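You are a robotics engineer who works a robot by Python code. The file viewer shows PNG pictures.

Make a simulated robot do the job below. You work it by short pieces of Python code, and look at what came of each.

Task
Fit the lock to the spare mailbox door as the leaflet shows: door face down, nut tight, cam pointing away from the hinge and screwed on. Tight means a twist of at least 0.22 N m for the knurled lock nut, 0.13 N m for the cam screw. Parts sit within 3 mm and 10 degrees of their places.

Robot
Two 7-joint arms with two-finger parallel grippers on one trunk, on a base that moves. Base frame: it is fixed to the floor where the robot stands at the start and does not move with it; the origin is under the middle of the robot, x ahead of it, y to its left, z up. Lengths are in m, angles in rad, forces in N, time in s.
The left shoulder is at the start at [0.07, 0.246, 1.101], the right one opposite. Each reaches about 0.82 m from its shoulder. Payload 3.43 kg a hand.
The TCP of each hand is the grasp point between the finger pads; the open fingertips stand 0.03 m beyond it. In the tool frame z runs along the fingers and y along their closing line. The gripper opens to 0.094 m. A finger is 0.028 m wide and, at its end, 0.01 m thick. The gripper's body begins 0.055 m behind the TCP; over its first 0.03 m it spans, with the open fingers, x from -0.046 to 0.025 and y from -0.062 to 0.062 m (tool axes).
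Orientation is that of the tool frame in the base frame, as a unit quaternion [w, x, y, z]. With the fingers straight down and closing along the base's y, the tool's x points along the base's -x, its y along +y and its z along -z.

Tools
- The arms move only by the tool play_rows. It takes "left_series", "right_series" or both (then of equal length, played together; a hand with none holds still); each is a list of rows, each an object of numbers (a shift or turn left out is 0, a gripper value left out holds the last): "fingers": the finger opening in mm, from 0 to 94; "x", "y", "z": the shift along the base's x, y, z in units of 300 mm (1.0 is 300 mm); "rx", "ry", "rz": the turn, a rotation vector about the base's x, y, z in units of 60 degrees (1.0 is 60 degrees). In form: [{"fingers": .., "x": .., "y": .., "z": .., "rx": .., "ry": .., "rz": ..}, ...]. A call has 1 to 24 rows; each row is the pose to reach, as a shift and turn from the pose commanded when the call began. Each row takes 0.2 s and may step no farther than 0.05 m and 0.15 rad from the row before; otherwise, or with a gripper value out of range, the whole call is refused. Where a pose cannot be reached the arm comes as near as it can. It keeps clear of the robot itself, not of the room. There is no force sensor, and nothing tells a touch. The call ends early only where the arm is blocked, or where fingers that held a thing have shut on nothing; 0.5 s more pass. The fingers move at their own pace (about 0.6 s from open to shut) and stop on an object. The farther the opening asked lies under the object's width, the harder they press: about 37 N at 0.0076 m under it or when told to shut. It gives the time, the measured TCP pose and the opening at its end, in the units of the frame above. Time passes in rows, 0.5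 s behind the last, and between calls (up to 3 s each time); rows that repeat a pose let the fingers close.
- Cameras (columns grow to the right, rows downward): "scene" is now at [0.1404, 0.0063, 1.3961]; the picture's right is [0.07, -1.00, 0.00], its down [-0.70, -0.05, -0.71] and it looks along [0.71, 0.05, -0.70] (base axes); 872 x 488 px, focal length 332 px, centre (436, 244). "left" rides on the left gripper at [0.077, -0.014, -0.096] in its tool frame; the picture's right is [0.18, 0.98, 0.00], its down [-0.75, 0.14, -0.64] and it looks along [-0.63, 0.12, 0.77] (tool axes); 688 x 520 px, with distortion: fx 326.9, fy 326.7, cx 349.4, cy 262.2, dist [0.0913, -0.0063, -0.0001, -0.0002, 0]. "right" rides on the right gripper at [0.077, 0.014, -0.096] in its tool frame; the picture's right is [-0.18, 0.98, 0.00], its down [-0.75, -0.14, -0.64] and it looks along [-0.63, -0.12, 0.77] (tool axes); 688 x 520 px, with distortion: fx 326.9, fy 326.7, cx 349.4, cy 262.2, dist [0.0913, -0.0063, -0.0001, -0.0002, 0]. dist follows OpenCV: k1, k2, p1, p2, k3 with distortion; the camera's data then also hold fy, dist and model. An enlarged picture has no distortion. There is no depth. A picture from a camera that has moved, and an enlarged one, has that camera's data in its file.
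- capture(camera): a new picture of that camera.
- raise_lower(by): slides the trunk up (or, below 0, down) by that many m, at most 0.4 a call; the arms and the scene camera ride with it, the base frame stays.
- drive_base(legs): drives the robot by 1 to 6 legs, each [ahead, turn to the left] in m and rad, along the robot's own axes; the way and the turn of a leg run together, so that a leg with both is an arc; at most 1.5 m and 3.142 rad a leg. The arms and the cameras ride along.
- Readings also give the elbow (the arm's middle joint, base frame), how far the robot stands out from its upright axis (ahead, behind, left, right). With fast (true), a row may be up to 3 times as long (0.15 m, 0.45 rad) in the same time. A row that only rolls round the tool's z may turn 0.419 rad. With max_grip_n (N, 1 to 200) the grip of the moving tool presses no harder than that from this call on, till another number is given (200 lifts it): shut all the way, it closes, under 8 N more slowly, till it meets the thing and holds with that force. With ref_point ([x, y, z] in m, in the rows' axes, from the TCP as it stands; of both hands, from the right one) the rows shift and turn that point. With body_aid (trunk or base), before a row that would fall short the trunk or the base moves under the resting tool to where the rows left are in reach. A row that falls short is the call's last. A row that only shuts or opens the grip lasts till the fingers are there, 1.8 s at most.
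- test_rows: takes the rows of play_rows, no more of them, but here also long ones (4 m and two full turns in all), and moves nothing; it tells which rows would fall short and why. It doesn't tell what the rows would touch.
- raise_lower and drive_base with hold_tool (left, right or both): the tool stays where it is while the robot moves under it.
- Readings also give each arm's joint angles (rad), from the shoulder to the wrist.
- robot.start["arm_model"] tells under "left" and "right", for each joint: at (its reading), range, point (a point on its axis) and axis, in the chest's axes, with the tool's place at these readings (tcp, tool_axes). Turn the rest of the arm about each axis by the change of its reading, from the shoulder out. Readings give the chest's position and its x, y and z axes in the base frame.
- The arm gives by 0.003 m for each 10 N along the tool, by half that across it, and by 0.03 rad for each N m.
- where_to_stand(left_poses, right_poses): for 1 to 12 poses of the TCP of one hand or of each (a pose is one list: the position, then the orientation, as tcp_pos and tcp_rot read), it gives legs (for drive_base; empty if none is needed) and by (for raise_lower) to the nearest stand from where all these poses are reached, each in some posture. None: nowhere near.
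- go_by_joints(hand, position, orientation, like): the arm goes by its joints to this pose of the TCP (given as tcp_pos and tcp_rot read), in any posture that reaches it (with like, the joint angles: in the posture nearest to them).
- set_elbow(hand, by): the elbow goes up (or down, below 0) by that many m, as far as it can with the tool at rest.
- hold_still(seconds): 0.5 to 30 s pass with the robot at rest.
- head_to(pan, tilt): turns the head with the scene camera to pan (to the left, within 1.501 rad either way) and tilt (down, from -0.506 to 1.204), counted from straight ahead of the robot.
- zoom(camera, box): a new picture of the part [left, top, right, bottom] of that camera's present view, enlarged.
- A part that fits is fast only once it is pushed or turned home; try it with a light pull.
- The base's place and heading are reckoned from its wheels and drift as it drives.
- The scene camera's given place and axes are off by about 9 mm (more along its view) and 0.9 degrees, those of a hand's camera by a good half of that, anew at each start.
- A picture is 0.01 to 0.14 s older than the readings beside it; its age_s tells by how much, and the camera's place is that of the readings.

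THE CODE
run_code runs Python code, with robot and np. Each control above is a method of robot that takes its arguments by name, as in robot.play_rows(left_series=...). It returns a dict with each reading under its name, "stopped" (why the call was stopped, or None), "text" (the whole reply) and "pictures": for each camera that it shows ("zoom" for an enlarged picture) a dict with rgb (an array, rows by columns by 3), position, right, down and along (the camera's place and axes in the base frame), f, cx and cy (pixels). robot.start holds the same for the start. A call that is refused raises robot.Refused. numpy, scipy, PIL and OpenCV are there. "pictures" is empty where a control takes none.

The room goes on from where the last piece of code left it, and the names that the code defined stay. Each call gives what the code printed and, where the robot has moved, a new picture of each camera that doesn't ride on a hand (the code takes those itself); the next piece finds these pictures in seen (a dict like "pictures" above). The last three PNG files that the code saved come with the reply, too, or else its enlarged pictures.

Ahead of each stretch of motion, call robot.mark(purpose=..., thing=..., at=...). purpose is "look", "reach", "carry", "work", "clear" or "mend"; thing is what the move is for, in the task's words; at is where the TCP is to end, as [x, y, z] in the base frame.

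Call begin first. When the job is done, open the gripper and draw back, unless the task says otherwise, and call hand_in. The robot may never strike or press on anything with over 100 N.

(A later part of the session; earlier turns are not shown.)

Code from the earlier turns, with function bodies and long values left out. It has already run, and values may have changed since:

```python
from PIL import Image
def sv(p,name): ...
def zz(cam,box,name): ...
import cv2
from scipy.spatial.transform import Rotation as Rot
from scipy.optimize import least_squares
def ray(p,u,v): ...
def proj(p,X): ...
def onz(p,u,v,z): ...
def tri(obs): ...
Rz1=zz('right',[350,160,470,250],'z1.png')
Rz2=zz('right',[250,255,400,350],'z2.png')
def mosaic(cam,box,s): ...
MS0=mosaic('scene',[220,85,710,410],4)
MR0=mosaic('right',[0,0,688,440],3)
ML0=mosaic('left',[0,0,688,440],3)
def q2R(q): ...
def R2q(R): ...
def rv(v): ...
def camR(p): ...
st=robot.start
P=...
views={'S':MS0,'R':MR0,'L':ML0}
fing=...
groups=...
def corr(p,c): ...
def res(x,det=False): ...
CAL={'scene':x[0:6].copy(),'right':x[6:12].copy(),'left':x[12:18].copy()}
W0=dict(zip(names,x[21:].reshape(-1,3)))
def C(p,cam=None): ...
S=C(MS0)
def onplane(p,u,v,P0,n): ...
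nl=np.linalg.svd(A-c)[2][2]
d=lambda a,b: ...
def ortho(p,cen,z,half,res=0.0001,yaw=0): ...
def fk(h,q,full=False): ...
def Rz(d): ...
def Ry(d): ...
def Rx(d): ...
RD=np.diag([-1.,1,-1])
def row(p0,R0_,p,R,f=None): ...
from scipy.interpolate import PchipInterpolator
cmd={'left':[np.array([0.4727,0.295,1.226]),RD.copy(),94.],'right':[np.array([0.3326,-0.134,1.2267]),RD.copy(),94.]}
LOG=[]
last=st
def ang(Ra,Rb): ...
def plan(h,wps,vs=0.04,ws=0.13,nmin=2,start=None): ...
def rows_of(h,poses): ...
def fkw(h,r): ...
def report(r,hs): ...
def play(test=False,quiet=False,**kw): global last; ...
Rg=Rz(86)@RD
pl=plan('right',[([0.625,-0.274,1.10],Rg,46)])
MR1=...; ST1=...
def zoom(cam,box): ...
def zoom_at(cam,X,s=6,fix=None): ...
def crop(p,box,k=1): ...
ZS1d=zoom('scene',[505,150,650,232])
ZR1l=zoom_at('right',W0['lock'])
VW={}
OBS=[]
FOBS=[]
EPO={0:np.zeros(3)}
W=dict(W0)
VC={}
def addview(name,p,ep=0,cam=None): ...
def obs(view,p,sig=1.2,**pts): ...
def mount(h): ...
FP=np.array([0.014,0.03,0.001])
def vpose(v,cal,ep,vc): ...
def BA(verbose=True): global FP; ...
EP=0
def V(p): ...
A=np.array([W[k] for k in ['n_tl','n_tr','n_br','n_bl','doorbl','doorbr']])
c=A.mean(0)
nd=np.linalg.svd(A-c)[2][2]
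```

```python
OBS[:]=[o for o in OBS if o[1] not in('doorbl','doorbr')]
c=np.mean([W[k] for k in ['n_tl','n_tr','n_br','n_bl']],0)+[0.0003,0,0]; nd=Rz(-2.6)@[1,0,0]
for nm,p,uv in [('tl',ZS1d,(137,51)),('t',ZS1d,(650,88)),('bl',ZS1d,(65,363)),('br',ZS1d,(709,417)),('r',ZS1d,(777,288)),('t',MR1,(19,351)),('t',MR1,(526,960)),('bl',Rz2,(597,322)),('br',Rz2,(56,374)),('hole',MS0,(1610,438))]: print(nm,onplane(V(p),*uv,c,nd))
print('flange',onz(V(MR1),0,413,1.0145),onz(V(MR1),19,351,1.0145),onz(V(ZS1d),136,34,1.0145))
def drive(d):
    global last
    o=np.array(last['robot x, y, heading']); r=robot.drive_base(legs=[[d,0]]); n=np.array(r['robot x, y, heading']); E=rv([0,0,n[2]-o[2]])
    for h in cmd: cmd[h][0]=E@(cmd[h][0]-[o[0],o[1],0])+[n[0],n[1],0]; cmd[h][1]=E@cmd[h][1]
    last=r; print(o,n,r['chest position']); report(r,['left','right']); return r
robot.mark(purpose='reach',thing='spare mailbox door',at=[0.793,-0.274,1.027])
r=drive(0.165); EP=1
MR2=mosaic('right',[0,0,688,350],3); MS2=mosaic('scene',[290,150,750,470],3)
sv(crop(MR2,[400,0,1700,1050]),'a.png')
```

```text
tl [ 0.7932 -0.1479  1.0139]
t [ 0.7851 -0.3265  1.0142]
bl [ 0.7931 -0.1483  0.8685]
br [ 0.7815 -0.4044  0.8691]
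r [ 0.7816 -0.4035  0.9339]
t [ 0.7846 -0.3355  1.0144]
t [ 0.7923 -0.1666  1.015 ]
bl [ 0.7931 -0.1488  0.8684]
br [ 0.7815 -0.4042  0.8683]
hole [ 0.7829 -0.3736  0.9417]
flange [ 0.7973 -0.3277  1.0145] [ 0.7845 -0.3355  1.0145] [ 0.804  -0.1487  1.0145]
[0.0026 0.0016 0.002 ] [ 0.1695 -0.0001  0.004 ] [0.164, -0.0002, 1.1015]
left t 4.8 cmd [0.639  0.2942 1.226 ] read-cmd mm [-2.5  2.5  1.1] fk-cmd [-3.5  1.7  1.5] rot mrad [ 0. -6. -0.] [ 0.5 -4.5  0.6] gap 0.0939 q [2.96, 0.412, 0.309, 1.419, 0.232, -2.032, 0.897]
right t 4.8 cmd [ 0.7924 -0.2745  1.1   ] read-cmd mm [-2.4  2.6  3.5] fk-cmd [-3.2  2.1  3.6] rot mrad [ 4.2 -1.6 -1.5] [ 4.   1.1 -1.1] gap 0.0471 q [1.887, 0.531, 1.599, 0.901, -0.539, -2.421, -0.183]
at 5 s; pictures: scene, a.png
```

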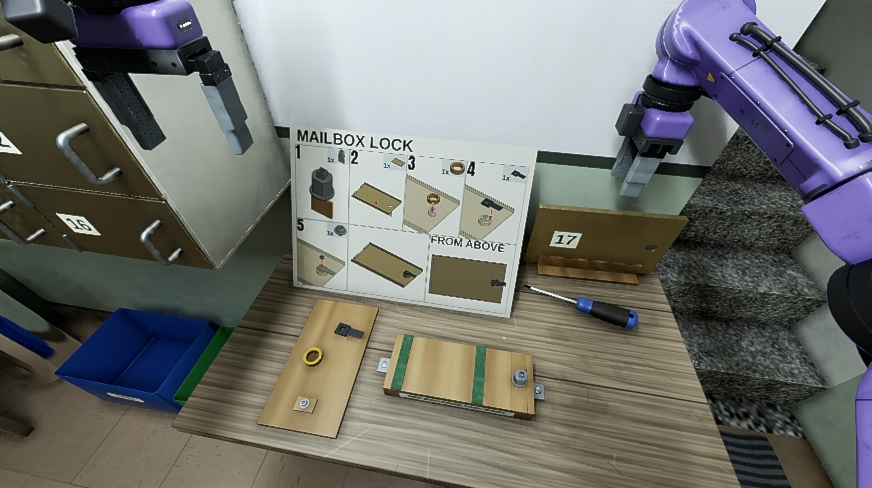

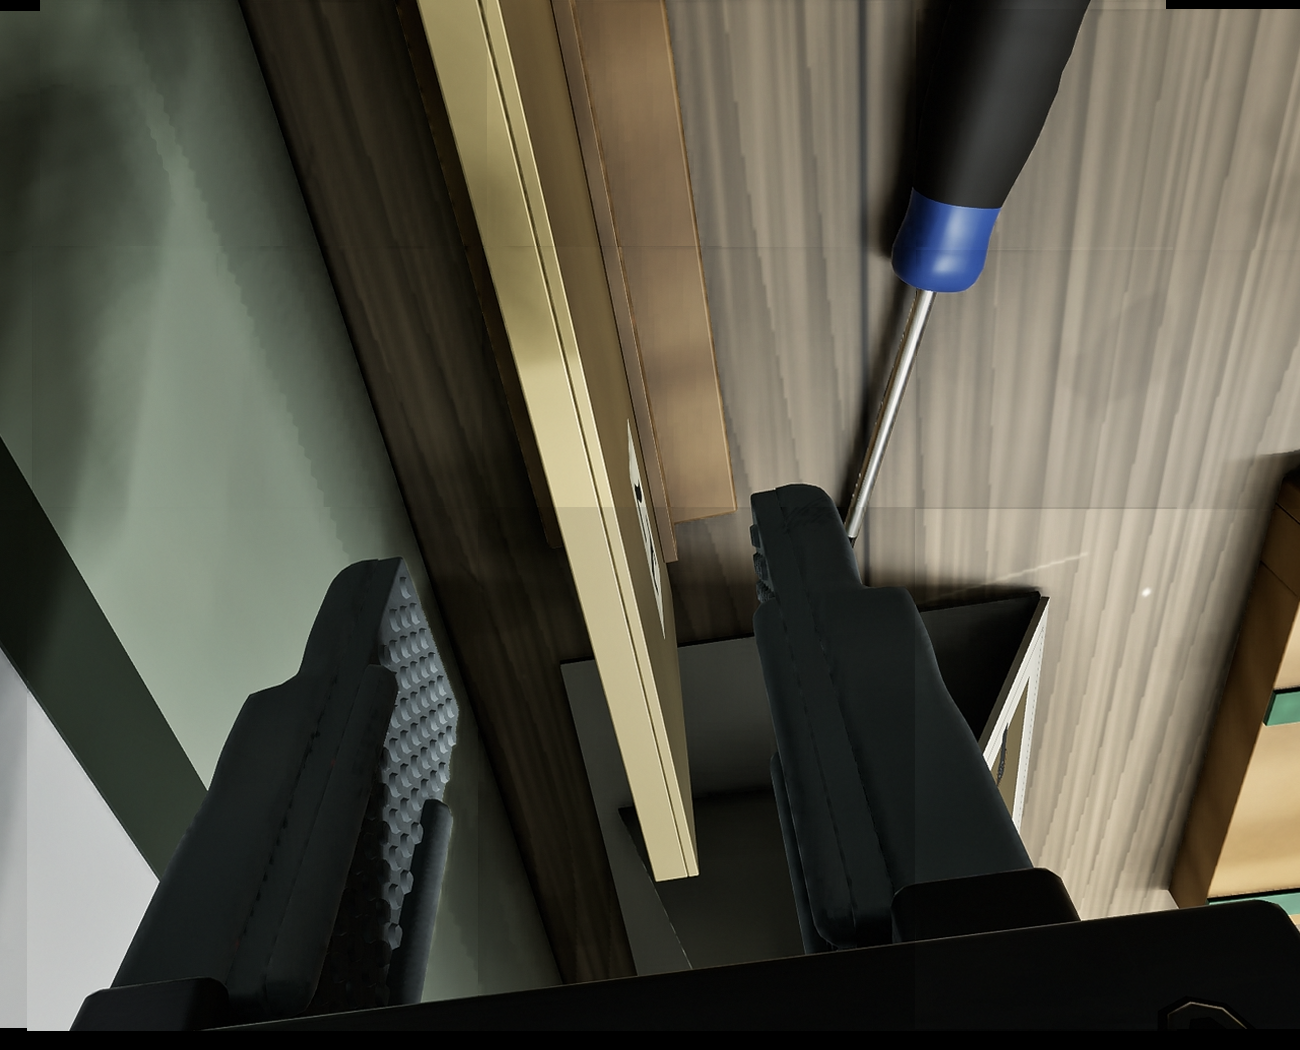

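```python
cr=crop(MR2,[400,0,1700,1050])
addview('R2',MR2,1); addview('S2',MS2,1)
obs('R2',cr,dot=(1146,592.5),lf2=(1049,597),racktl=(677,560),n_br=(628,419),n_tl=(664,638),doortl=(698,875),f2fr=(1272,693))
obs('S0',ZS1d,doortl=(137,51))
def show(p,name,pts=None,box=None,k=1):
    q=crop(p,box,k) if box is not None else p; im=np.ascontiguousarray(np.asarray(q['rgb'],np.uint8)).copy()
    if pts is not None:
        for u,v in np.atleast_2d(proj(V(q),pts)): cv2.circle(im,(int(round(u*16)),int(round(v*16))),20,(255,0,0),-1,cv2.LINE_AA,4)
    Image.fromarray(im).save(name); return q
def automatch(new,view,ref,names,normal=(0,0,1),half=14,search=25,thr=0.8):
    """match small patches round known points, warped by their local plane"""
    a=V(ref); b=V(new); ga=cv2.cvtColor(np.asarray(a['rgb'],np.uint8),cv2.COLOR_RGB2GRAY).astype(np.float32); gb=cv2.cvtColor(np.asarray(b['rgb'],np.uint8),cv2.COLOR_RGB2GRAY).astype(np.float32)
    out={}; nrm=np.array(normal,float)
    for n in names:
        o=[o for o in OBS if o[0]==ref['view'] and o[1]==n]
        if not o or n not in W: continue
        ua=o[0][2]*a['f']+[a['cx'],a['cy']]; X=onplane(a,*ua,W[n],nrm); ub=proj(b,X); iu=np.round(ub).astype(int); m=half+search
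        if not(m<=iu[0]<gb.shape[1]-m and m<=iu[1]<gb.shape[0]-m): continue
        g=np.arange(-half,half+1); U,Vv=np.meshgrid(g+ub[0],g+ub[1])
        D=b['along']+((U-b['cx'])/b['f'])[...,None]*b['right']+((Vv-b['cy'])/b['f'])[...,None]*b['down']
        XX=b['position']+D*(((X-b['position'])@nrm)/(D@nrm))[...,None]; uv=proj(a,XX.reshape(-1,3)).astype(np.float32)
        if uv.min()<0 or uv[:,0].max()>ga.shape[1]-1 or uv[:,1].max()>ga.shape[0]-1: continue
        T=cv2.remap(ga,uv[:,0].reshape(U.shape),uv[:,1].reshape(U.shape),cv2.INTER_CUBIC)
        s=cv2.matchTemplate(gb[iu[1]-m:iu[1]+m+1,iu[0]-m:iu[0]+m+1],T,cv2.TM_CCOEFF_NORMED); j,i=np.unravel_index(s.argmax(),s.shape)
        if s.max()<thr or not(0<i<s.shape[1]-1 and 0<j<s.shape[0]-1): continue
        dx=0.5*(s[j,i-1]-s[j,i+1])/(s[j,i-1]-2*s[j,i]+s[j,i+1]); dy=0.5*(s[j-1,i]-s[j+1,i])/(s[j-1,i]-2*s[j,i]+s[j+1,i])
        out[n]=(iu[0]+i+dx-search,iu[1]+j+dy-search)
    obs(view,new,**out); return list(out)
print(automatch(MS2,'S2',MS0,['dot','boltL','boltR','f1nl','f1nr','f1fl','f1fr','f2nl','f2nr','f2fl','f2fr','jnl','jfl','jnr','jfr','bfl','bnr','cam','nut']))
print(automatch(MS2,'S2',MS0,['lf1','lf2','lf3','lf4','lf5'],nl))
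print(automatch(MS2,'S2',ZS1d,['n_tl','n_tr','n_bl','n_br','doortl','racktl','racktr'],nd,half=9))
BA()
print(W['doortl'],W['lock'],W['dot'])
zt=W['doortl'][2]
E=np.array([onz(V(cr),*uv,zt) for uv in [(698,875),(656,881),(497,0),(417,0)]]); print(E)
def toolpose(p):
    """TCP pose as seen by the hand camera's calibrated pose"""
    q=V(p); h=p['cam']; t,R=mount(h); t=t+R@CAL[h][:3]; R=R@rv(CAL[h][3:]); Rw=camR(q)@R.T
    return q['position']-Rw@t,Rw
tp,tR=toolpose(cr); print(tp,Rot.from_matrix(tR@Rg.T).as_rotvec()); print((E-tp)@tR); print(last['right_tcp_pos'])
ZS2d=zoom('scene',[590,205,735,287]); ZS2d['view']='S2'; sv(ZS2d,'z1.png')
ZS2l=zoom_at('scene',W['lock']); ZS2l['view']='S2'; c2=show(ZS2l,'z2.png',box=[336,170,536,340],k=4)
```

```text
['dot', 'boltL', 'boltR', 'f1nl', 'f1nr', 'f1fl', 'f1fr', 'jnl', 'jfl', 'jnr', 'bnr', 'cam', 'nut']
['lf1', 'lf2', 'lf4', 'lf5']
['n_tl', 'n_tr', 'n_bl', 'n_br']
cost 61.5 bad [('S2', 'jfl', np.float64(11.8))]
scene [ 0.003  -0.0015  0.0102 -0.0097  0.003  -0.0123]
right [ 0.0027  0.0011  0.0013 -0.0024  0.0055  0.0051]
left [-0.0067  0.0025  0.0035  0.003   0.0005  0.0038]
FP [0.0138 0.0298 0.0009] EPO {0: array([0., 0., 0.]), 1: array([-0.0026, -0.0015,  0.0033])}
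S0 [ 0.  -0.2 -0.1 -0.3  0.2  0. ]
R0 [-0.   0.   0.2  0.2 -0.1 -0.3]
L0 [ 0.   0.  -0.2  0.1  0.2  0. ]
R1 [-0.   0.1 -0.3 -0.  -0.1  0. ]
R2 [-0.  -0.1  0.3  0.1  0.1  0.3]
S2 [ 0.   0.1  0.   0.2 -0.1  0. ]
[ 0.7932 -0.1478  1.0134] [ 0.5277 -0.1093  0.9147] [ 0.6138 -0.0972  0.8606]
[[ 0.7932 -0.1477  1.0134]
 [ 0.8047 -0.1484  1.0134]
 [ 0.7848 -0.3389  1.0134]
 [ 0.7962 -0.3418  1.0134]]
[ 0.7886 -0.27    1.1033] [0.0057 0.0023 0.0017]
[[-0.1218  0.0035  0.0905]
 [-0.1219 -0.008   0.0905]
 [ 0.0695 -0.0011  0.0895]
 [ 0.0716 -0.0127  0.0894]]
[0.79, -0.2719, 1.1035]
at 5 s; pictures: z1.png, z2.png
```

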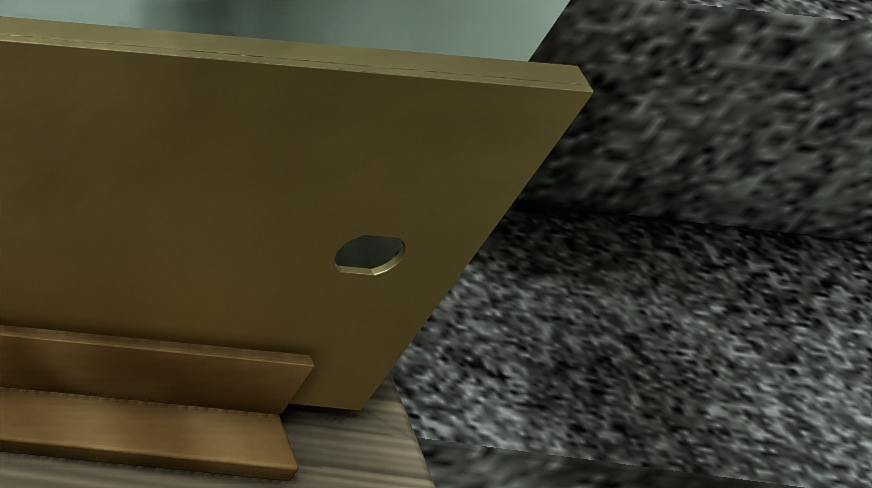

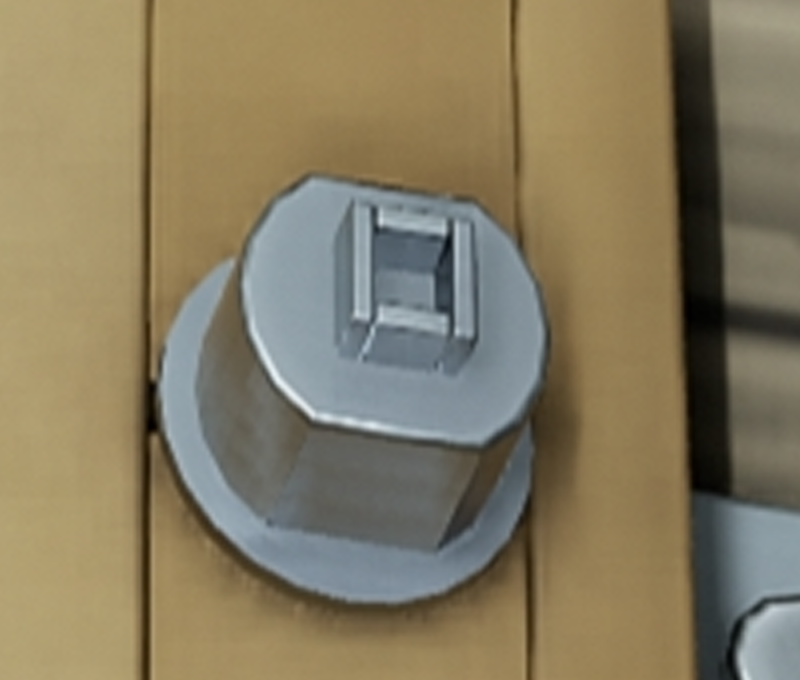

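```python
OBS[:]=[o for o in OBS if not(o[0]=='S2' and o[1]=='jfl')]
obs('S2',c2,sig=3,lock=(412,270),s_fl=(353,199),s_fr=(473,218),s_nr=(476,340),s_nl=(352,319),b_nl=(313,422),b_nr=(483,449),b_fl=(311,174),b_fr=(474,200),k_nl=(269,523),k_nr=(437,550))
obs('R1',ZR1l,s_fr=(333.5,244),s_nr=(376,238),s_nl=(373,270),s_fl=(331.5,276),b_fr=(303.5,221.5),b_nr=(390.5,210),b_nl=(385,254),b_fl=(300.5,266))
obs('R0',Rz1,s_nr=(199.5,335),s_nl=(229,333),s_fl=(229.5,358),s_fr=(200.5,360),b_nr=(192,310),b_nl=(232,307.5),k_nr=(188,279),k_nl=(226,277))
BA(False)
for n in W:
    if n[:2] in('s_','b_','k_') or n in('lock','f2nr','jnr','dot','doortl'): print(n,W[n])
c=np.mean([W[k] for k in ['n_tl','n_tr','n_br','n_bl']],0)+[0.0003,0,0]; nd=Rz(-2.55)@[1,0,0]
for nm,uv in dict(tr=(593,92),br=(360,410),h1=(339,272),h2=(374,275),h3=(367,235),h4=(402,238),hl=(338,252.5),hr=(403,258)).items(): print(nm,onplane(V(ZS2d),*uv,c,nd))
zb=np.mean([W[k][2] for k in('b_nl','b_nr','b_fl','b_fr')]); print(onz(V(c2),240,285,zb),onz(V(c2),550,337,zb))
tp,tR=toolpose(cr); print(tp)
```

```text
dot [ 0.6139 -0.097   0.8606]
f2nr [ 0.4879 -0.0536  0.8925]
jnr [ 0.4817 -0.1267  0.8894]
lock [ 0.5277 -0.1092  0.9147]
doortl [ 0.7933 -0.1476  1.0134]
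s_fl [ 0.5317 -0.106   0.9149]
s_fr [ 0.5312 -0.1132  0.9148]
s_nr [ 0.5237 -0.1126  0.9147]
s_nl [ 0.5243 -0.1052  0.9147]
b_nl [ 0.5204 -0.1036  0.9089]
b_nr [ 0.5194 -0.1136  0.9091]
b_fl [ 0.5358 -0.1049  0.9091]
b_fr [ 0.5349 -0.1149  0.9089]
k_nl [ 0.5198 -0.1035  0.8952]
k_nr [ 0.5187 -0.1135  0.8955]
tr [ 0.7816 -0.4033  1.0136]
br [ 0.7816 -0.4032  0.8683]
h1 [ 0.7831 -0.368   0.9322]
h2 [ 0.7826 -0.3788  0.9324]
h3 [ 0.7831 -0.369   0.9494]
h4 [ 0.7826 -0.3795  0.9495]
hl [ 0.7833 -0.364   0.9407]
hr [ 0.7824 -0.3838  0.941 ]
[ 0.5284 -0.0999  0.909 ] [ 0.5268 -0.1185  0.909 ]
[ 0.7887 -0.2699  1.1033]
at 5 s; pictures: none, as the robot has not moved
```

```python
def chest(r):
    A=np.array(r['chest axes']); return np.array(r['chest position']),np.arctan2(A[0,1]-A[1,0],2)
(c0,h0),(c1,h1)=chest(ST1),chest(last); print(c0,h0,c1,h1)
E=rv([0,0,h1-h0])
for h,(p,R) in dict(left=([0.4727,0.295,1.226],RD),right=([0.625,-0.274,1.1],Rg)).items():
    cmd[h][0]=E@(np.array(p)-c0*[1,1,0])+c1*[1,1,0]; cmd[h][1]=E@R
def drive(d):
    global last
    c0,h0=chest(last); r=robot.drive_base(legs=[[d,0]]); c1,h1=chest(r); E=rv([0,0,h1-h0])
    for h in cmd: cmd[h][0]=E@(cmd[h][0]-c0*[1,1,0])+c1*[1,1,0]; cmd[h][1]=E@cmd[h][1]
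    last=r; print(c1,h1); report(r,['left','right']); return r
def w2b(p=None,R=None):
    e=EPO[EP]; E=rv([0,0,e[2]])
    return (None if p is None else E.T@(np.array(p,float)-[e[0],e[1],0])),(None if R is None else E.T@R)
pg,Rg2=w2b([0.7930,-0.2755,1.0260],Rz(87.45)@RD); print(cmd['right'][0],pg)
pl=plan('right',[(pg+[0,0,0.03],Rg2,40),(pg,Rg2,34)],vs=0.025)
if 'every row' in play(test=True,right=pl):
    robot.mark(purpose='reach',thing='spare mailbox door',at=pg.tolist())
    r=play(right=pl+[(pg,Rg2,0),(pg,Rg2,0)])
    a=dict(robot.capture(camera='right')['pictures']['right']); sv(a,'a.png')
    if 0.006<r['right_finger_gap']<0.014:
        robot.mark(purpose='carry',thing='spare mailbox door',at=[0.45,-0.006,0.90])
        r=play(right=plan('right',[(pg+[0,0,0.058],None)],vs=0.02))
        a=dict(robot.capture(camera='right')['pictures']['right']); sv(a,'b.png')
```

```text
[-0.0001 -0.0007  1.1014] 0.0 [ 0.164  -0.0002  1.1015] 0.0019999973333397333
[ 0.7896 -0.2722  1.1   ] [ 0.7945 -0.2767  1.026 ]
4 rows: every row is in reach
right t 6.7 cmd [ 0.7945 -0.2767  1.026 ] read-cmd mm [2.4 1.  1.8] fk-cmd [3.  0.7 1.7] rot mrad [ 1.7 12.7 -1.8] [ 3.2 11.3 -2. ] gap 0.0116 q [1.74, 0.602, 1.634, 1.019, -0.724, -2.241, -0.29]
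right t 7.9 cmd [ 0.7945 -0.2767  1.084 ] read-cmd mm [ 3.8 -0.9 -0.3] fk-cmd [ 3.7 -0.1  0.3] rot mrad [ 1.6  7.  -0.4] [ 5.7  6.5 -1. ] gap 0.0115 q [1.862, 0.541, 1.585, 0.904, -0.583, -2.361, -0.257]
at 8 s; pictures: scene, a.png, b.png
```

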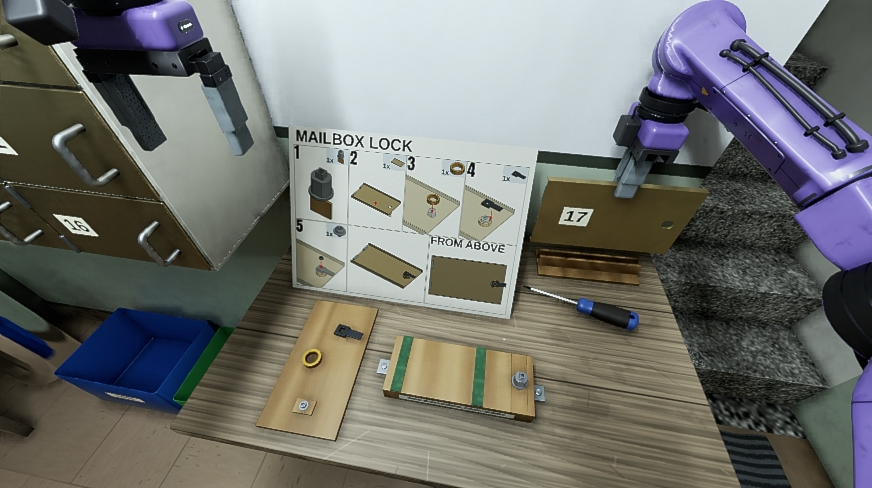

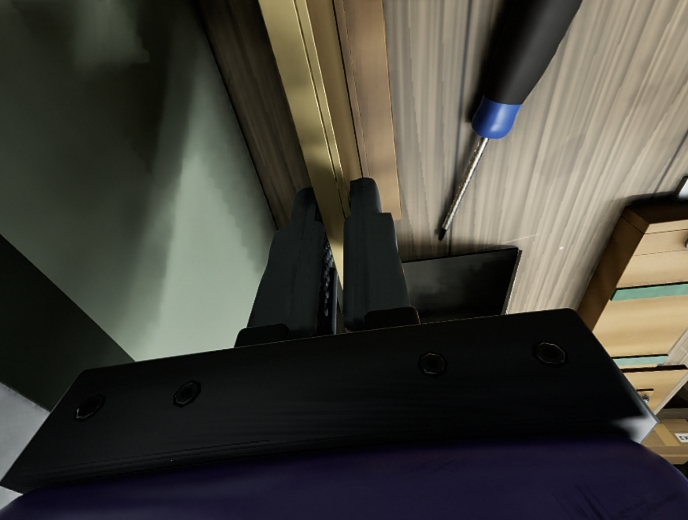

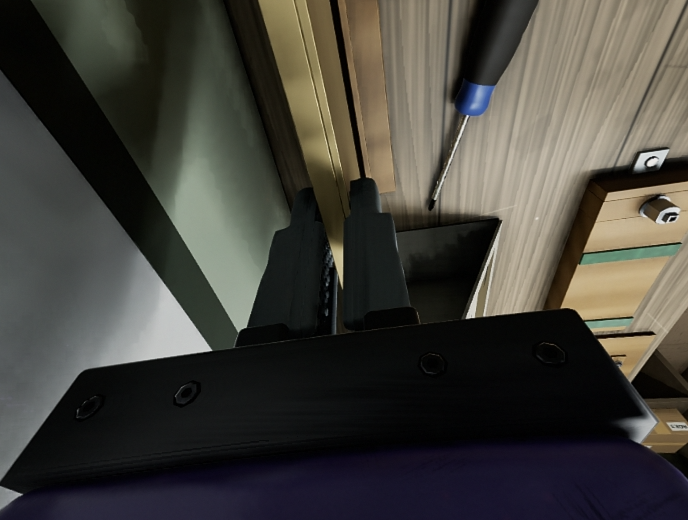

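```python
print(chest(last),last['robot x, y, heading'])
c2_,h2_=chest(last); E=rv([0,0,h2_-h1])
for h in cmd: cmd[h][0]=E@(cmd[h][0]-c1*[1,1,0])+c2_*[1,1,0]; cmd[h][1]=E@cmd[h][1]
report(last,['left','right'])
ZS3d=zoom('scene',[520,160,720,272]); sv(ZS3d,'z1.png')
MR3=mosaic('right',[220,0,450,350],3); sv(MR3,'z2.png')
print({k:v for k,v in MR3.items() if k!='rgb'})
YJ=np.degrees(np.arctan2(-(W['jnl'][0]-W['jnr'][0]),W['jnl'][1]-W['jnr'][1])); ex=Rz(YJ)@[1,0,0]; ey=Rz(YJ)@[0,1,0]; ez=np.array([0,0,1.])
print('jig yaw',YJ,'table edge',(W['tnl']-W['lock'])@ex,(W['tnr']-W['lock'])@ex,'jig edge',(W['jnr']-W['lock'])@ex,(W['jfr']-W['lock'])@ex)
pp=W['lock']-ex*(0.0727+0.0135)+ey*0.0985; pp[2]=0.8985
def Rtip(a): return Rz(YJ)@Ry(-a)@Rz(90)@RD
for back in (0.165,0.15,0.13,0.11):
    o=np.array([back,0,0]); p0=cmd['right'][0]-o
    pl=plan('right',[(np.array([0.54,-0.16,1.06])+o,Rtip(45)),(pp+[0,0,0.06]+o,Rtip(88)),(pp+o,Rtip(88)),(pp+o-ex*0.035,None)])
    print(back); play(test=True,right=pl)
```

```text
(array([0.1682, 0.    , 1.1023]), np.float64(0.001799998056003779)) [0.1695, -0.0001, 0.004]
left t 7.9 cmd [0.6405 0.2966 1.226 ] read-cmd mm [ 0.7  1.1 -0.7] fk-cmd [-0.2 -0.4 -0.4] rot mrad [ 0.  -2.   2.2] [-0.6 -1.1 -0.1] gap 0.0939 q [2.96, 0.414, 0.309, 1.422, 0.229, -2.028, 0.895]
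right t 7.9 cmd [ 0.7987 -0.2767  1.084 ] read-cmd mm [-0.4 -0.9 -0.3] fk-cmd [-0.5 -0.2  0.3] rot mrad [ 1.6  7.  -0.2] [ 5.7  6.5 -0.8] gap 0.0115 q [1.862, 0.541, 1.585, 0.904, -0.583, -2.361, -0.257]
{'position': array([ 0.7807, -0.3523,  1.1811]), 'right': array([-0.9725,  0.2328,  0.0058]), 'down': array([0.1822, 0.7448, 0.6419]), 'along': array([ 0.1452,  0.6253, -0.7668]), 'f': 992.3, 'cx': 391.5802690582959, 'cy': 761.246349269854, 'cam': 'right'}
jig yaw -4.861003574274164 table edge -0.1390865731279078 -0.1399650688981363 jig edge -0.044363784751402735 0.044531733406725164
0.165
19 rows: every row is in reach
0.15
19 rows: every row is in reach
0.13
19 rows: every row is in reach
0.11
19 rows: right hand would fall short: row 18, 19 (row 18: the arm would meet the robot's body; short by 0.009 m and 0.0 rad; another posture of the arm reaches the last pose; with body_aid the robot looks for a place from which the rows are in reach)
at 8 s; pictures: scene, z1.png, z2.png
```

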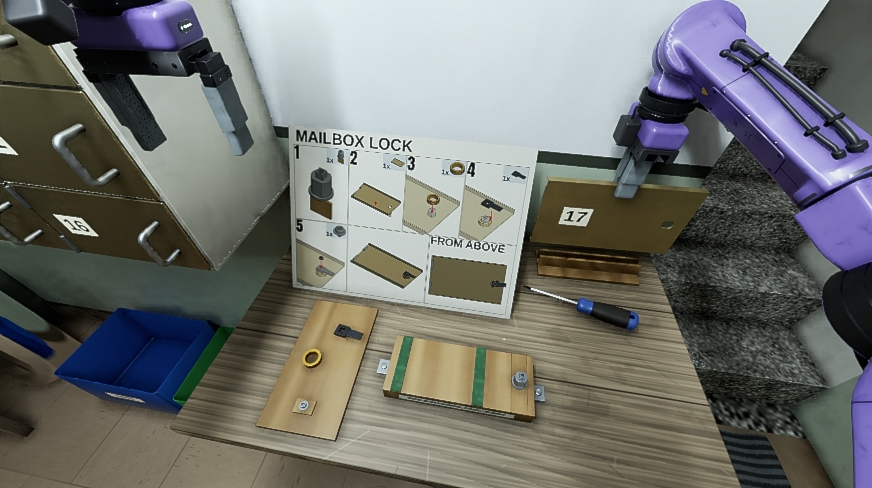

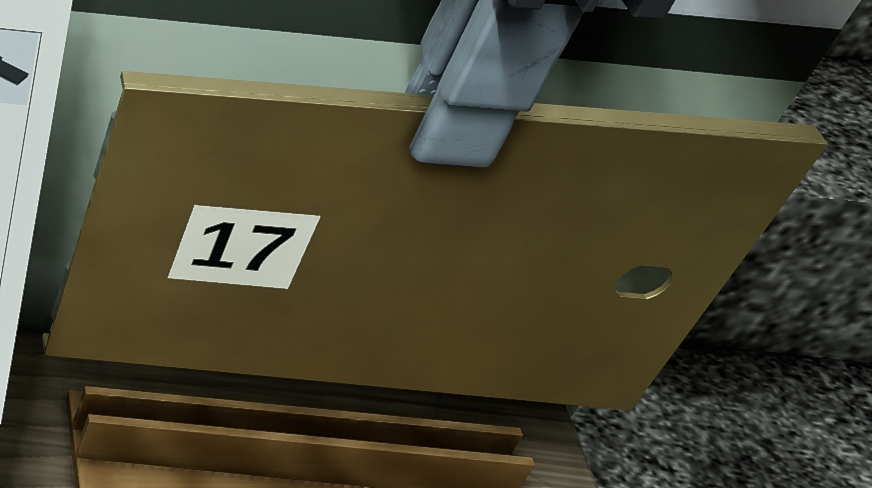

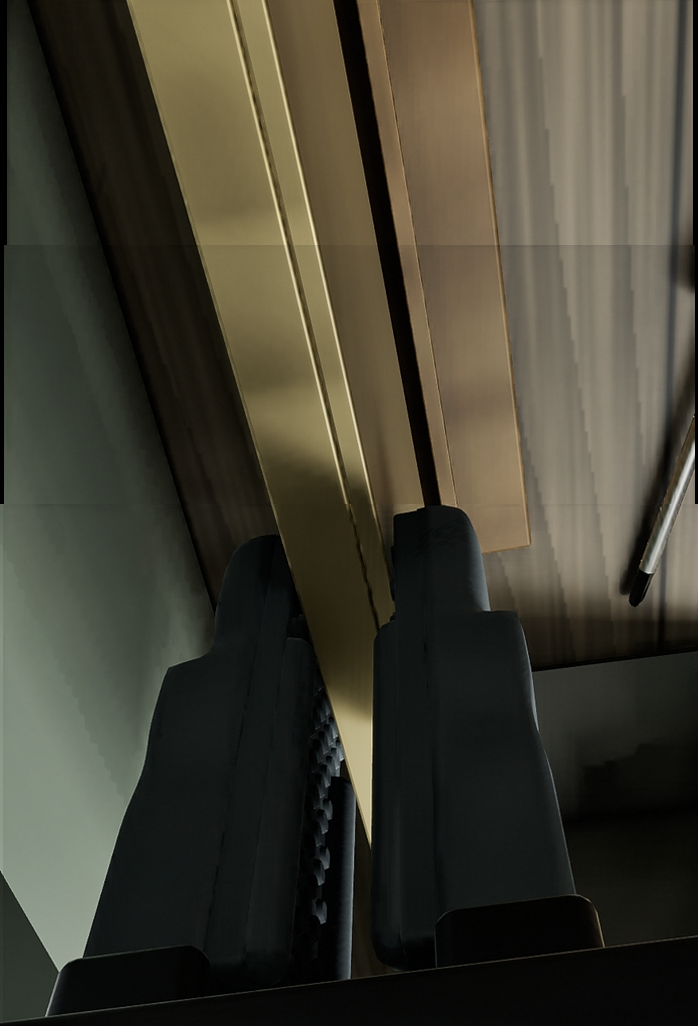

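```python
BASE=chest(last)
def resync():
    global BASE
    c0,h0=BASE; c1,h1=chest(last); E=rv([0,0,h1-h0])
    for h in cmd: cmd[h][0]=E@(cmd[h][0]-c0*[1,1,0])+c1*[1,1,0]; cmd[h][1]=E@cmd[h][1]
    BASE=(c1,h1); print('resync',c1-c0,h1-h0)
robot.mark(purpose='carry',thing='spare mailbox door',at=pp.tolist())
r=drive(-0.145); BASE=chest(last); EP=2; EPO[2]=np.zeros(3)
pl=plan('right',[([0.525,-0.185,1.06],Rtip(45)),(pp+[0.003,0,0.047],Rtip(88))],vs=0.03,ws=0.10)
if 'every row' in play(test=True,right=pl):
    r=play(right=pl); resync(); report(r,['left','right']); print(r['text'])
    MS4=mosaic('scene',[280,150,650,400],4); sv(MS4,'a.png')
```

```text
[ 0.021  -0.0013  1.1022] 0.002099996913008168
left t 9.7 cmd [0.4932 0.2954 1.226 ] read-cmd mm [-0.5  1.2 -0.1] fk-cmd [-0.4 -0.4  0.3] rot mrad [ 0.  -4.   1.9] [-0.4 -2.6 -0.1] gap 0.0939 q [2.96, 0.414, 0.309, 1.422, 0.229, -2.028, 0.895]
right t 9.7 cmd [ 0.6516 -0.2778  1.084 ] read-cmd mm [0.6 0.4 1.5] fk-cmd [-0.4  0.6  1.8] rot mrad [ 4.3  4.1 -3.3] [3.7 4.  0.6] gap 0.0115 q [1.864, 0.539, 1.583, 0.904, -0.583, -2.361, -0.257]
17 rows: every row is in reach
right t 13.7 cmd [ 0.4531 -0.0037  0.9455] read-cmd mm [ 1.5 -0.8  2.9] fk-cmd [ 1.8 -0.4  0.7] rot mrad [ 3.4 17.   6.8] [ 3.6 16.8  4.9] gap 0.0116 q [1.344, 0.281, 1.234, 2.178, -2.19, -2.768, 1.452]
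resync [0.0018 0.0009 0.0027] 0.0
left t 13.7 cmd [0.495  0.2963 1.226 ] read-cmd mm [-0.3 -0.2 -0.9] fk-cmd [ 0.1 -0.4 -1.3] rot mrad [ 0.  -2.   1.9] [-1.7 -1.5  0.9] gap 0.0939 q [2.96, 0.419, 0.309, 1.433, 0.218, -2.014, 0.892]
right t 13.7 cmd [ 0.4549 -0.0028  0.9455] read-cmd mm [-0.3 -1.7  2.9] fk-cmd [ 0.  -1.3  0.7] rot mrad [ 3.4 17.   6.8] [ 3.6 16.8  4.9] gap 0.0116 q [1.344, 0.281, 1.234, 2.178, -2.19, -2.768, 1.452]
time_s: 13.7
left_tcp_pos: [0.4947, 0.2961, 1.2251]
left_tcp_rot: [0.001, -0.002, 1.0, 0.0]
left_finger_gap: 0.0939
left_joint angles: [2.96, 0.419, 0.309, 1.433, 0.218, -2.014, 0.892]
left_elbow: [0.1688, 0.3555, 1.3646]
right_tcp_pos: [0.4546, -0.0045, 0.9484]
right_tcp_rot: [0.468, -0.492, 0.533, -0.505]
right_finger_gap: 0.0116
right_joint angles: [1.344, 0.281, 1.234, 2.178, -2.19, -2.768, 1.452]
right_elbow: [0.3678, -0.2987, 1.0312]
right joints allow a turn about the tool's z of: [2.094, -4.538]
trunk travel left (down, up): [-0.682, 0.158]
robot x, y, heading: [0.0228, -0.0015, 0.002]
stands out: [0.533, 0.272, 0.426, 0.37]
chest position: [0.0228, -0.0004, 1.1049]
chest axes: [[1.0, 0.0021, -0.0005], [-0.0021, 1.0, 0.0], [0.0005, 0.0, 1.0]]
head pan, tilt: [0.07, 0.782]
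at 14 s; pictures: scene, a.png
```

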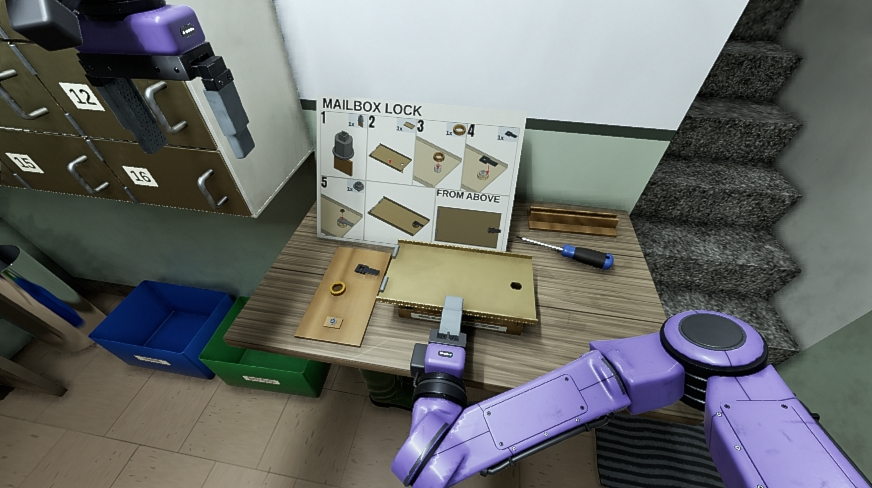

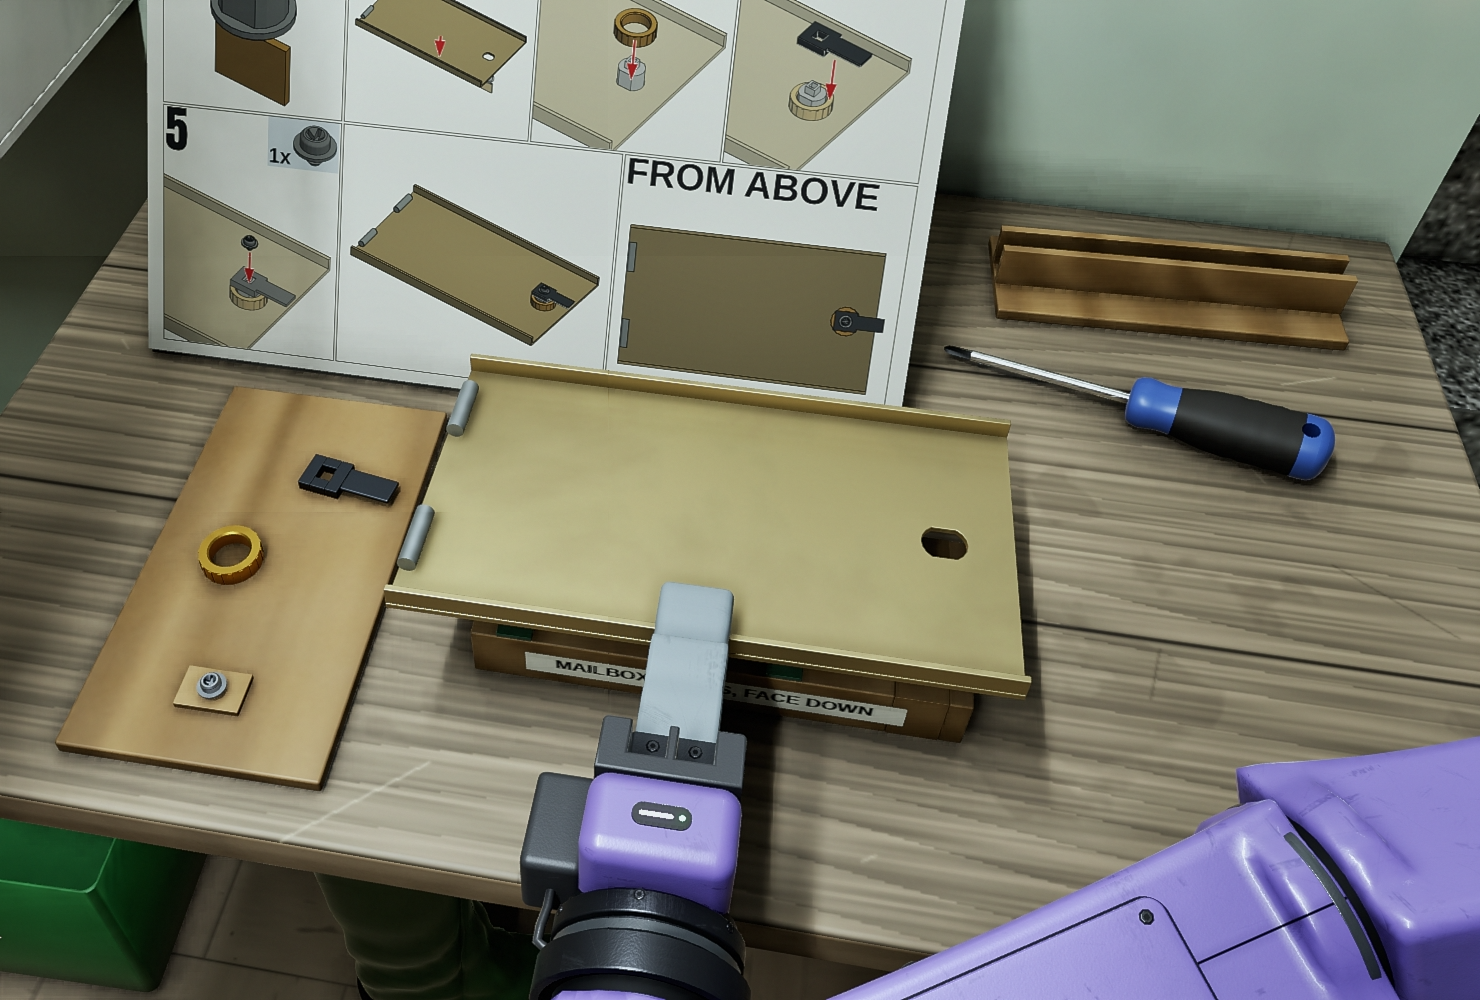

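```python
MR4=mosaic('right',[60,0,560,350],3); ML4=mosaic('left',[0,0,450,340],3)
sv(MR4,'a.png'); sv(crop(ML4,[0,0,1050,780]),'b.png')
ZS4=zoom('scene',[440,240,585,330]); sv(ZS4,'c.png')
```

```text
at 14 s; pictures: a.png, b.png, c.png
```

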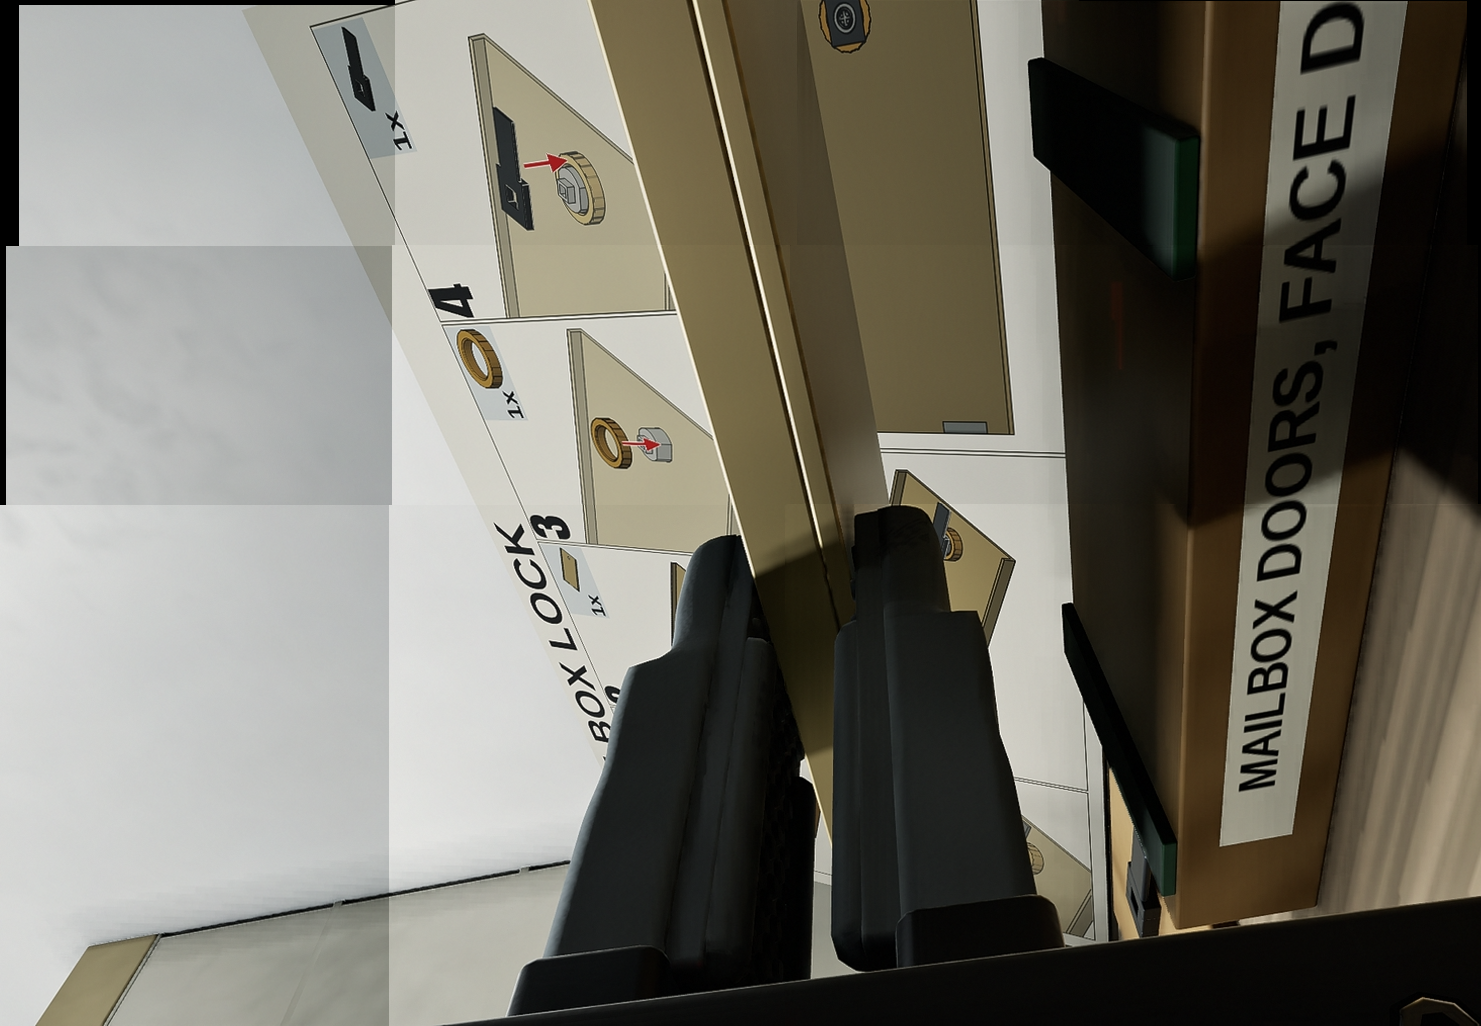

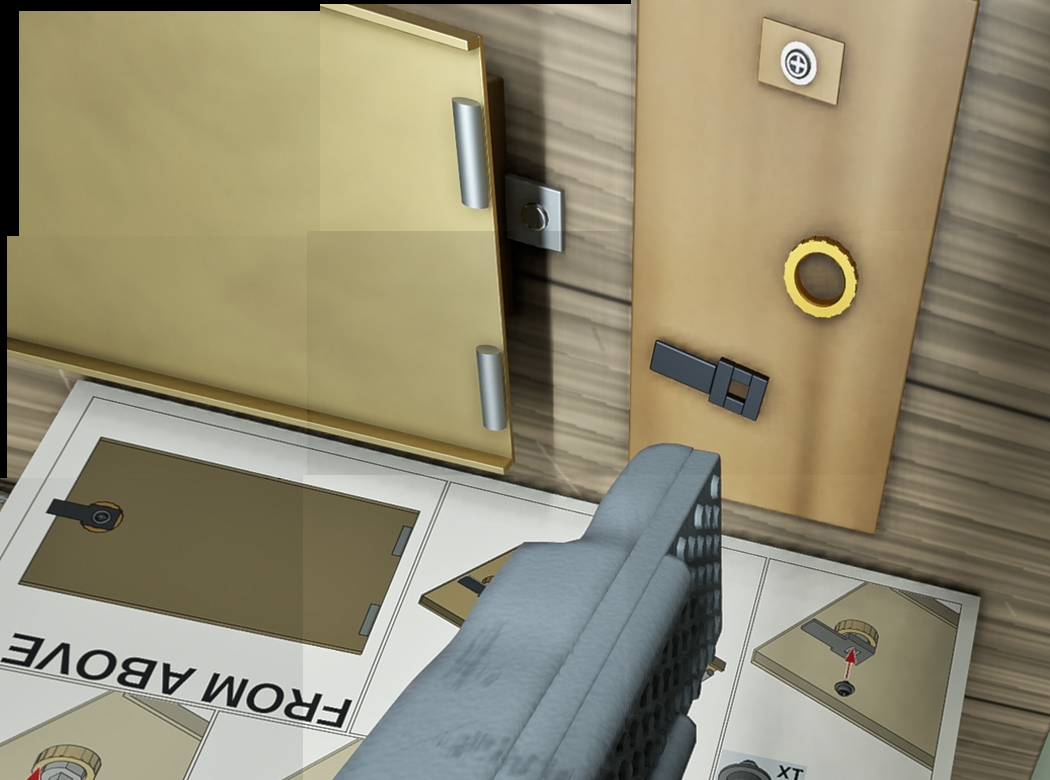

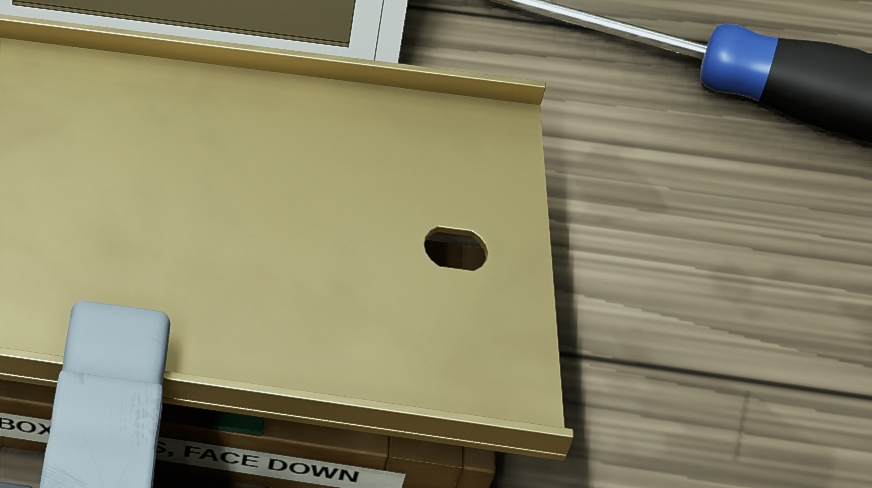

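```python
addview('S4',MS4,2); addview('R4',MR4,2); addview('L4',ML4,2); ZS4['view']='S4'
print(automatch(MS4,'S4',MS0,['bfl','bnr','bnl','cam','nut','screw','sdhole','sdtip','rackr','tjr']))
print(automatch(MS4,'S4',MS0,['lf1','lf3','lf4','lf5'],nl))
print(automatch(ML4,'L4',ML0,['bfl','cam','nut','screw']))
print(automatch(ML4,'L4',ML0,['lf1','lf2','lf3','lf4','lf5'],nl))
obs('R4',MR4,sig=2,lf1=(845,18),lf5=(567,160),f2fr=(1029,60),f2fl=(1034,156),f2nr=(1177,138),f2nl=(1174,279),f1fr=(1062,604),f1nr=(1163,844),f1nl=(1163,894),jnl=(1178,929),tjl=(1317,905))
BA(); print(W['lock'],W['f2nr'])
HW=0.07265; Y0,Y1=-0.0297,0.2263; FT=0.0116
def fitpose(pts,lines,p0,R0_,pr=None,verbose=True):
    pts=[(V(p),np.array(X,float),np.array(uv,float)) for p,X,uv in pts]; lines=[(V(p),np.array(A,float),np.array(B,float),np.array(uv,float)) for p,A,B,uv in lines]
    def res(x):
        R=rv(x[3:])@R0_; t=p0+x[:3]; r=[]
        for p,X,uv in pts: r+=list(proj(p,t+R@X)-uv)
        for p,A,B,uv in lines:
            a,b=proj(p,[t+R@A,t+R@B]); d=(b-a)/np.linalg.norm(b-a); r.append((d[0]*(uv-a)[1]-d[1]*(uv-a)[0])/1.5)
        if pr is not None: r+=list(x/np.array(pr))
        return np.array(r)
    s=least_squares(res,np.zeros(6),x_scale=0.001)
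    if verbose: print('resid',np.round(s.fun,1))
    return p0+s.x[:3],rv(s.x[3:])@R0_
dp=[(MS4,(HW,Y1,FT),(470,354.5)),(MS4,(-HW,Y1,FT),(384,590)),(MS4,(-HW,Y1,0),(386.5,604)),
(ZS4,(HW,Y0,FT),(545.5,82)),(ZS4,(-HW,Y0,FT),(573,437)),(ZS4,(-HW,Y0,0),(566,458)),
(ZS4,(-0.0085,0.0053,0.003),(440.5,267)),(ZS4,(-0.0085,-0.0053,0.003),(476,271)),(ZS4,(0.0085,0.0053,0.003),(438,226)),(ZS4,(0.0085,-0.0053,0.003),(472,229)),
(ML4,(HW,Y1,FT),(506,473)),(ML4,(-HW+0.003,Y1,FT),(470,49))]
dl=[(MR4,(-HW,0.03,FT),(-HW,0.1,FT),uv) for uv in[(589,0),(731,500)]]+[(MR4,(-HW,0.03,0),(-HW,0.1,0),uv) for uv in[(726,0),(833,490)]]+[(MR4,(HW,0.03,0),(HW,0.2,0),uv) for uv in[(797,0),(878,432)]]
pd,Rd=fitpose(dp,dl,np.array([0.53,-0.109,0.935]),Rz(YJ))
RJ=Rz(YJ)
def rel(p,R=None):
    o=np.round(RJ.T@(p-W['lock'])*1e3,2)
    return o if R is None else (o,np.round(np.degrees(Rot.from_matrix(RJ.T@R).as_rotvec()),2))
print(pd,rel(pd,Rd))
tp4,tR4=toolpose(MR4); print(tp4,cmd['right'][0],Rot.from_matrix(tR4@cmd['right'][1].T).as_rotvec()); print('door in tool',tR4.T@(pd-tp4),tR4.T@Rd)
for g in('s_','b_','k_'): print([ (n,rel(W[n])) for n in W if n.startswith(g)])
```

```text
['bfl', 'bnr', 'bnl', 'cam', 'nut', 'screw', 'sdhole', 'sdtip', 'rackr', 'tjr']
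['lf1', 'lf3', 'lf4', 'lf5']
['bfl', 'cam', 'nut', 'screw']
['lf1', 'lf2', 'lf3', 'lf4', 'lf5']
cost 51.8 bad []
scene [ 0.0024 -0.0019  0.0105 -0.0097  0.0042 -0.0118]
right [ 0.0027  0.0011  0.001  -0.0028  0.0051  0.006 ]
left [-0.0067  0.0024  0.0033  0.0023  0.      0.0044]
FP [0.0138 0.0298 0.001 ] EPO {0: array([0., 0., 0.]), 1: array([-0.0025, -0.0016,  0.0033]), 2: array([-0.0014,  0.0005,  0.0019])}
R0 [-0.   0.1  0.1  0.3 -0.  -0.2]
L0 [ 0.1 -0.  -0.3  0.1  0.   0. ]
R1 [-0.   0.1 -0.2 -0.  -0.1  0.1]
R2 [ 0.  -0.2  0.3  0.   0.1  0.3]
S2 [-0.   0.2  0.1  0.3  0.   0.1]
S4 [ 0.2 -0.1 -0.1 -0.2 -0.2 -0.1]
R4 [-0.1  0.   0.1  0.3 -0.   0.1]
L4 [-0.1  0.   0.  -0.1  0.1 -0.1]
[ 0.5277 -0.1092  0.9148] [ 0.4879 -0.0535  0.8928]
resid [ 0.7 -0.5 -0.4 -0.6 -0.   3.3 -0.5  0.   0.7 -0.8 -1.5  1.8 -0.5 -1.2 -1.8 -0.7  1.3 -0.7  0.8  0.7 -1.1 -0.8 -0.5  1.   0.1  1.1 -0.5 -1.   1.4 -1.2]
[ 0.5306 -0.1103  0.9362] (array([ 3.  , -0.87, 21.39]), array([0.13, 3.01, 0.3 ]))
[ 0.4539 -0.0021  0.9469] [ 0.4549 -0.0028  0.9455] [0.0072 0.0161 0.0068]
door in tool [0.1019 0.0057 0.0853] [[ 0.0017 -1.     -0.0034]
 [ 0.0009  0.0034 -1.    ]
 [ 1.      0.0017  0.0009]]
[('s_fl', array([3.76, 3.57, 0.21])), ('s_fr', array([ 3.8 , -3.71,  0.1 ])), ('s_nr', array([-3.74, -3.71,  0.04])), ('s_nl', array([-3.69,  3.66,  0.04]))]
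[('b_nl', array([-7.72,  5.  , -5.72])), ('b_nr', array([-7.84, -5.12, -5.56])), ('b_fl', array([ 7.7 ,  4.98, -5.61])), ('b_fr', array([ 7.7 , -5.05, -5.73]))]
[('k_nl', array([ -8.34,   5.06, -19.55])), ('k_nr', array([ -8.56,  -5.01, -19.19]))]
at 14 s; pictures: none, as the robot has not moved
```

```python
def move_obj(h,p_now,R_now,p_new,R_new):
    """command pose that takes a held thing from its seen pose to a new one"""
    a,Ra=w2b(p_now,R_now); b,Rb=w2b(p_new,R_new); D=Rb@Ra.T
    return b+D@(cmd[h][0]-a),D@cmd[h][1]
p,R=move_obj('right',pd,Rd,W['lock']+[0,0,-0.0035],RJ@Ry(2.7))
pl=plan('right',[(p+[0,0,0.012],R),(p,R)],vs=0.012)
if 'every row' in play(test=True,right=pl):
    r=play(right=pl)
    ZS5=zoom('scene',[440,255,585,345]); MS5=mosaic('scene',[280,150,650,400],4); MR5=mosaic('right',[60,0,560,350],3)
    u,v=proj(V(ZS5),W['lock']); c5=show(ZS5,'a.png',box=[u-80,v-60,u+80,v+60],k=5); sv(ZS5,'b.png'); sv(crop(MR5,[450,0,1450,1000]),'c.png')
```

```text
3 rows: every row is in reach
right t 15.0 cmd [ 0.4526 -0.0013  0.9199] read-cmd mm [-1.3  0.6  1.9] fk-cmd [-1.4  0.1  1.3] rot mrad [1.4 8.3 2. ] [4.3 5.5 2.3] gap 0.0116 q [1.285, 0.255, 1.192, 2.122, -2.238, -2.793, 1.497]
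at 15 s; pictures: scene, a.png, b.png, c.png
```

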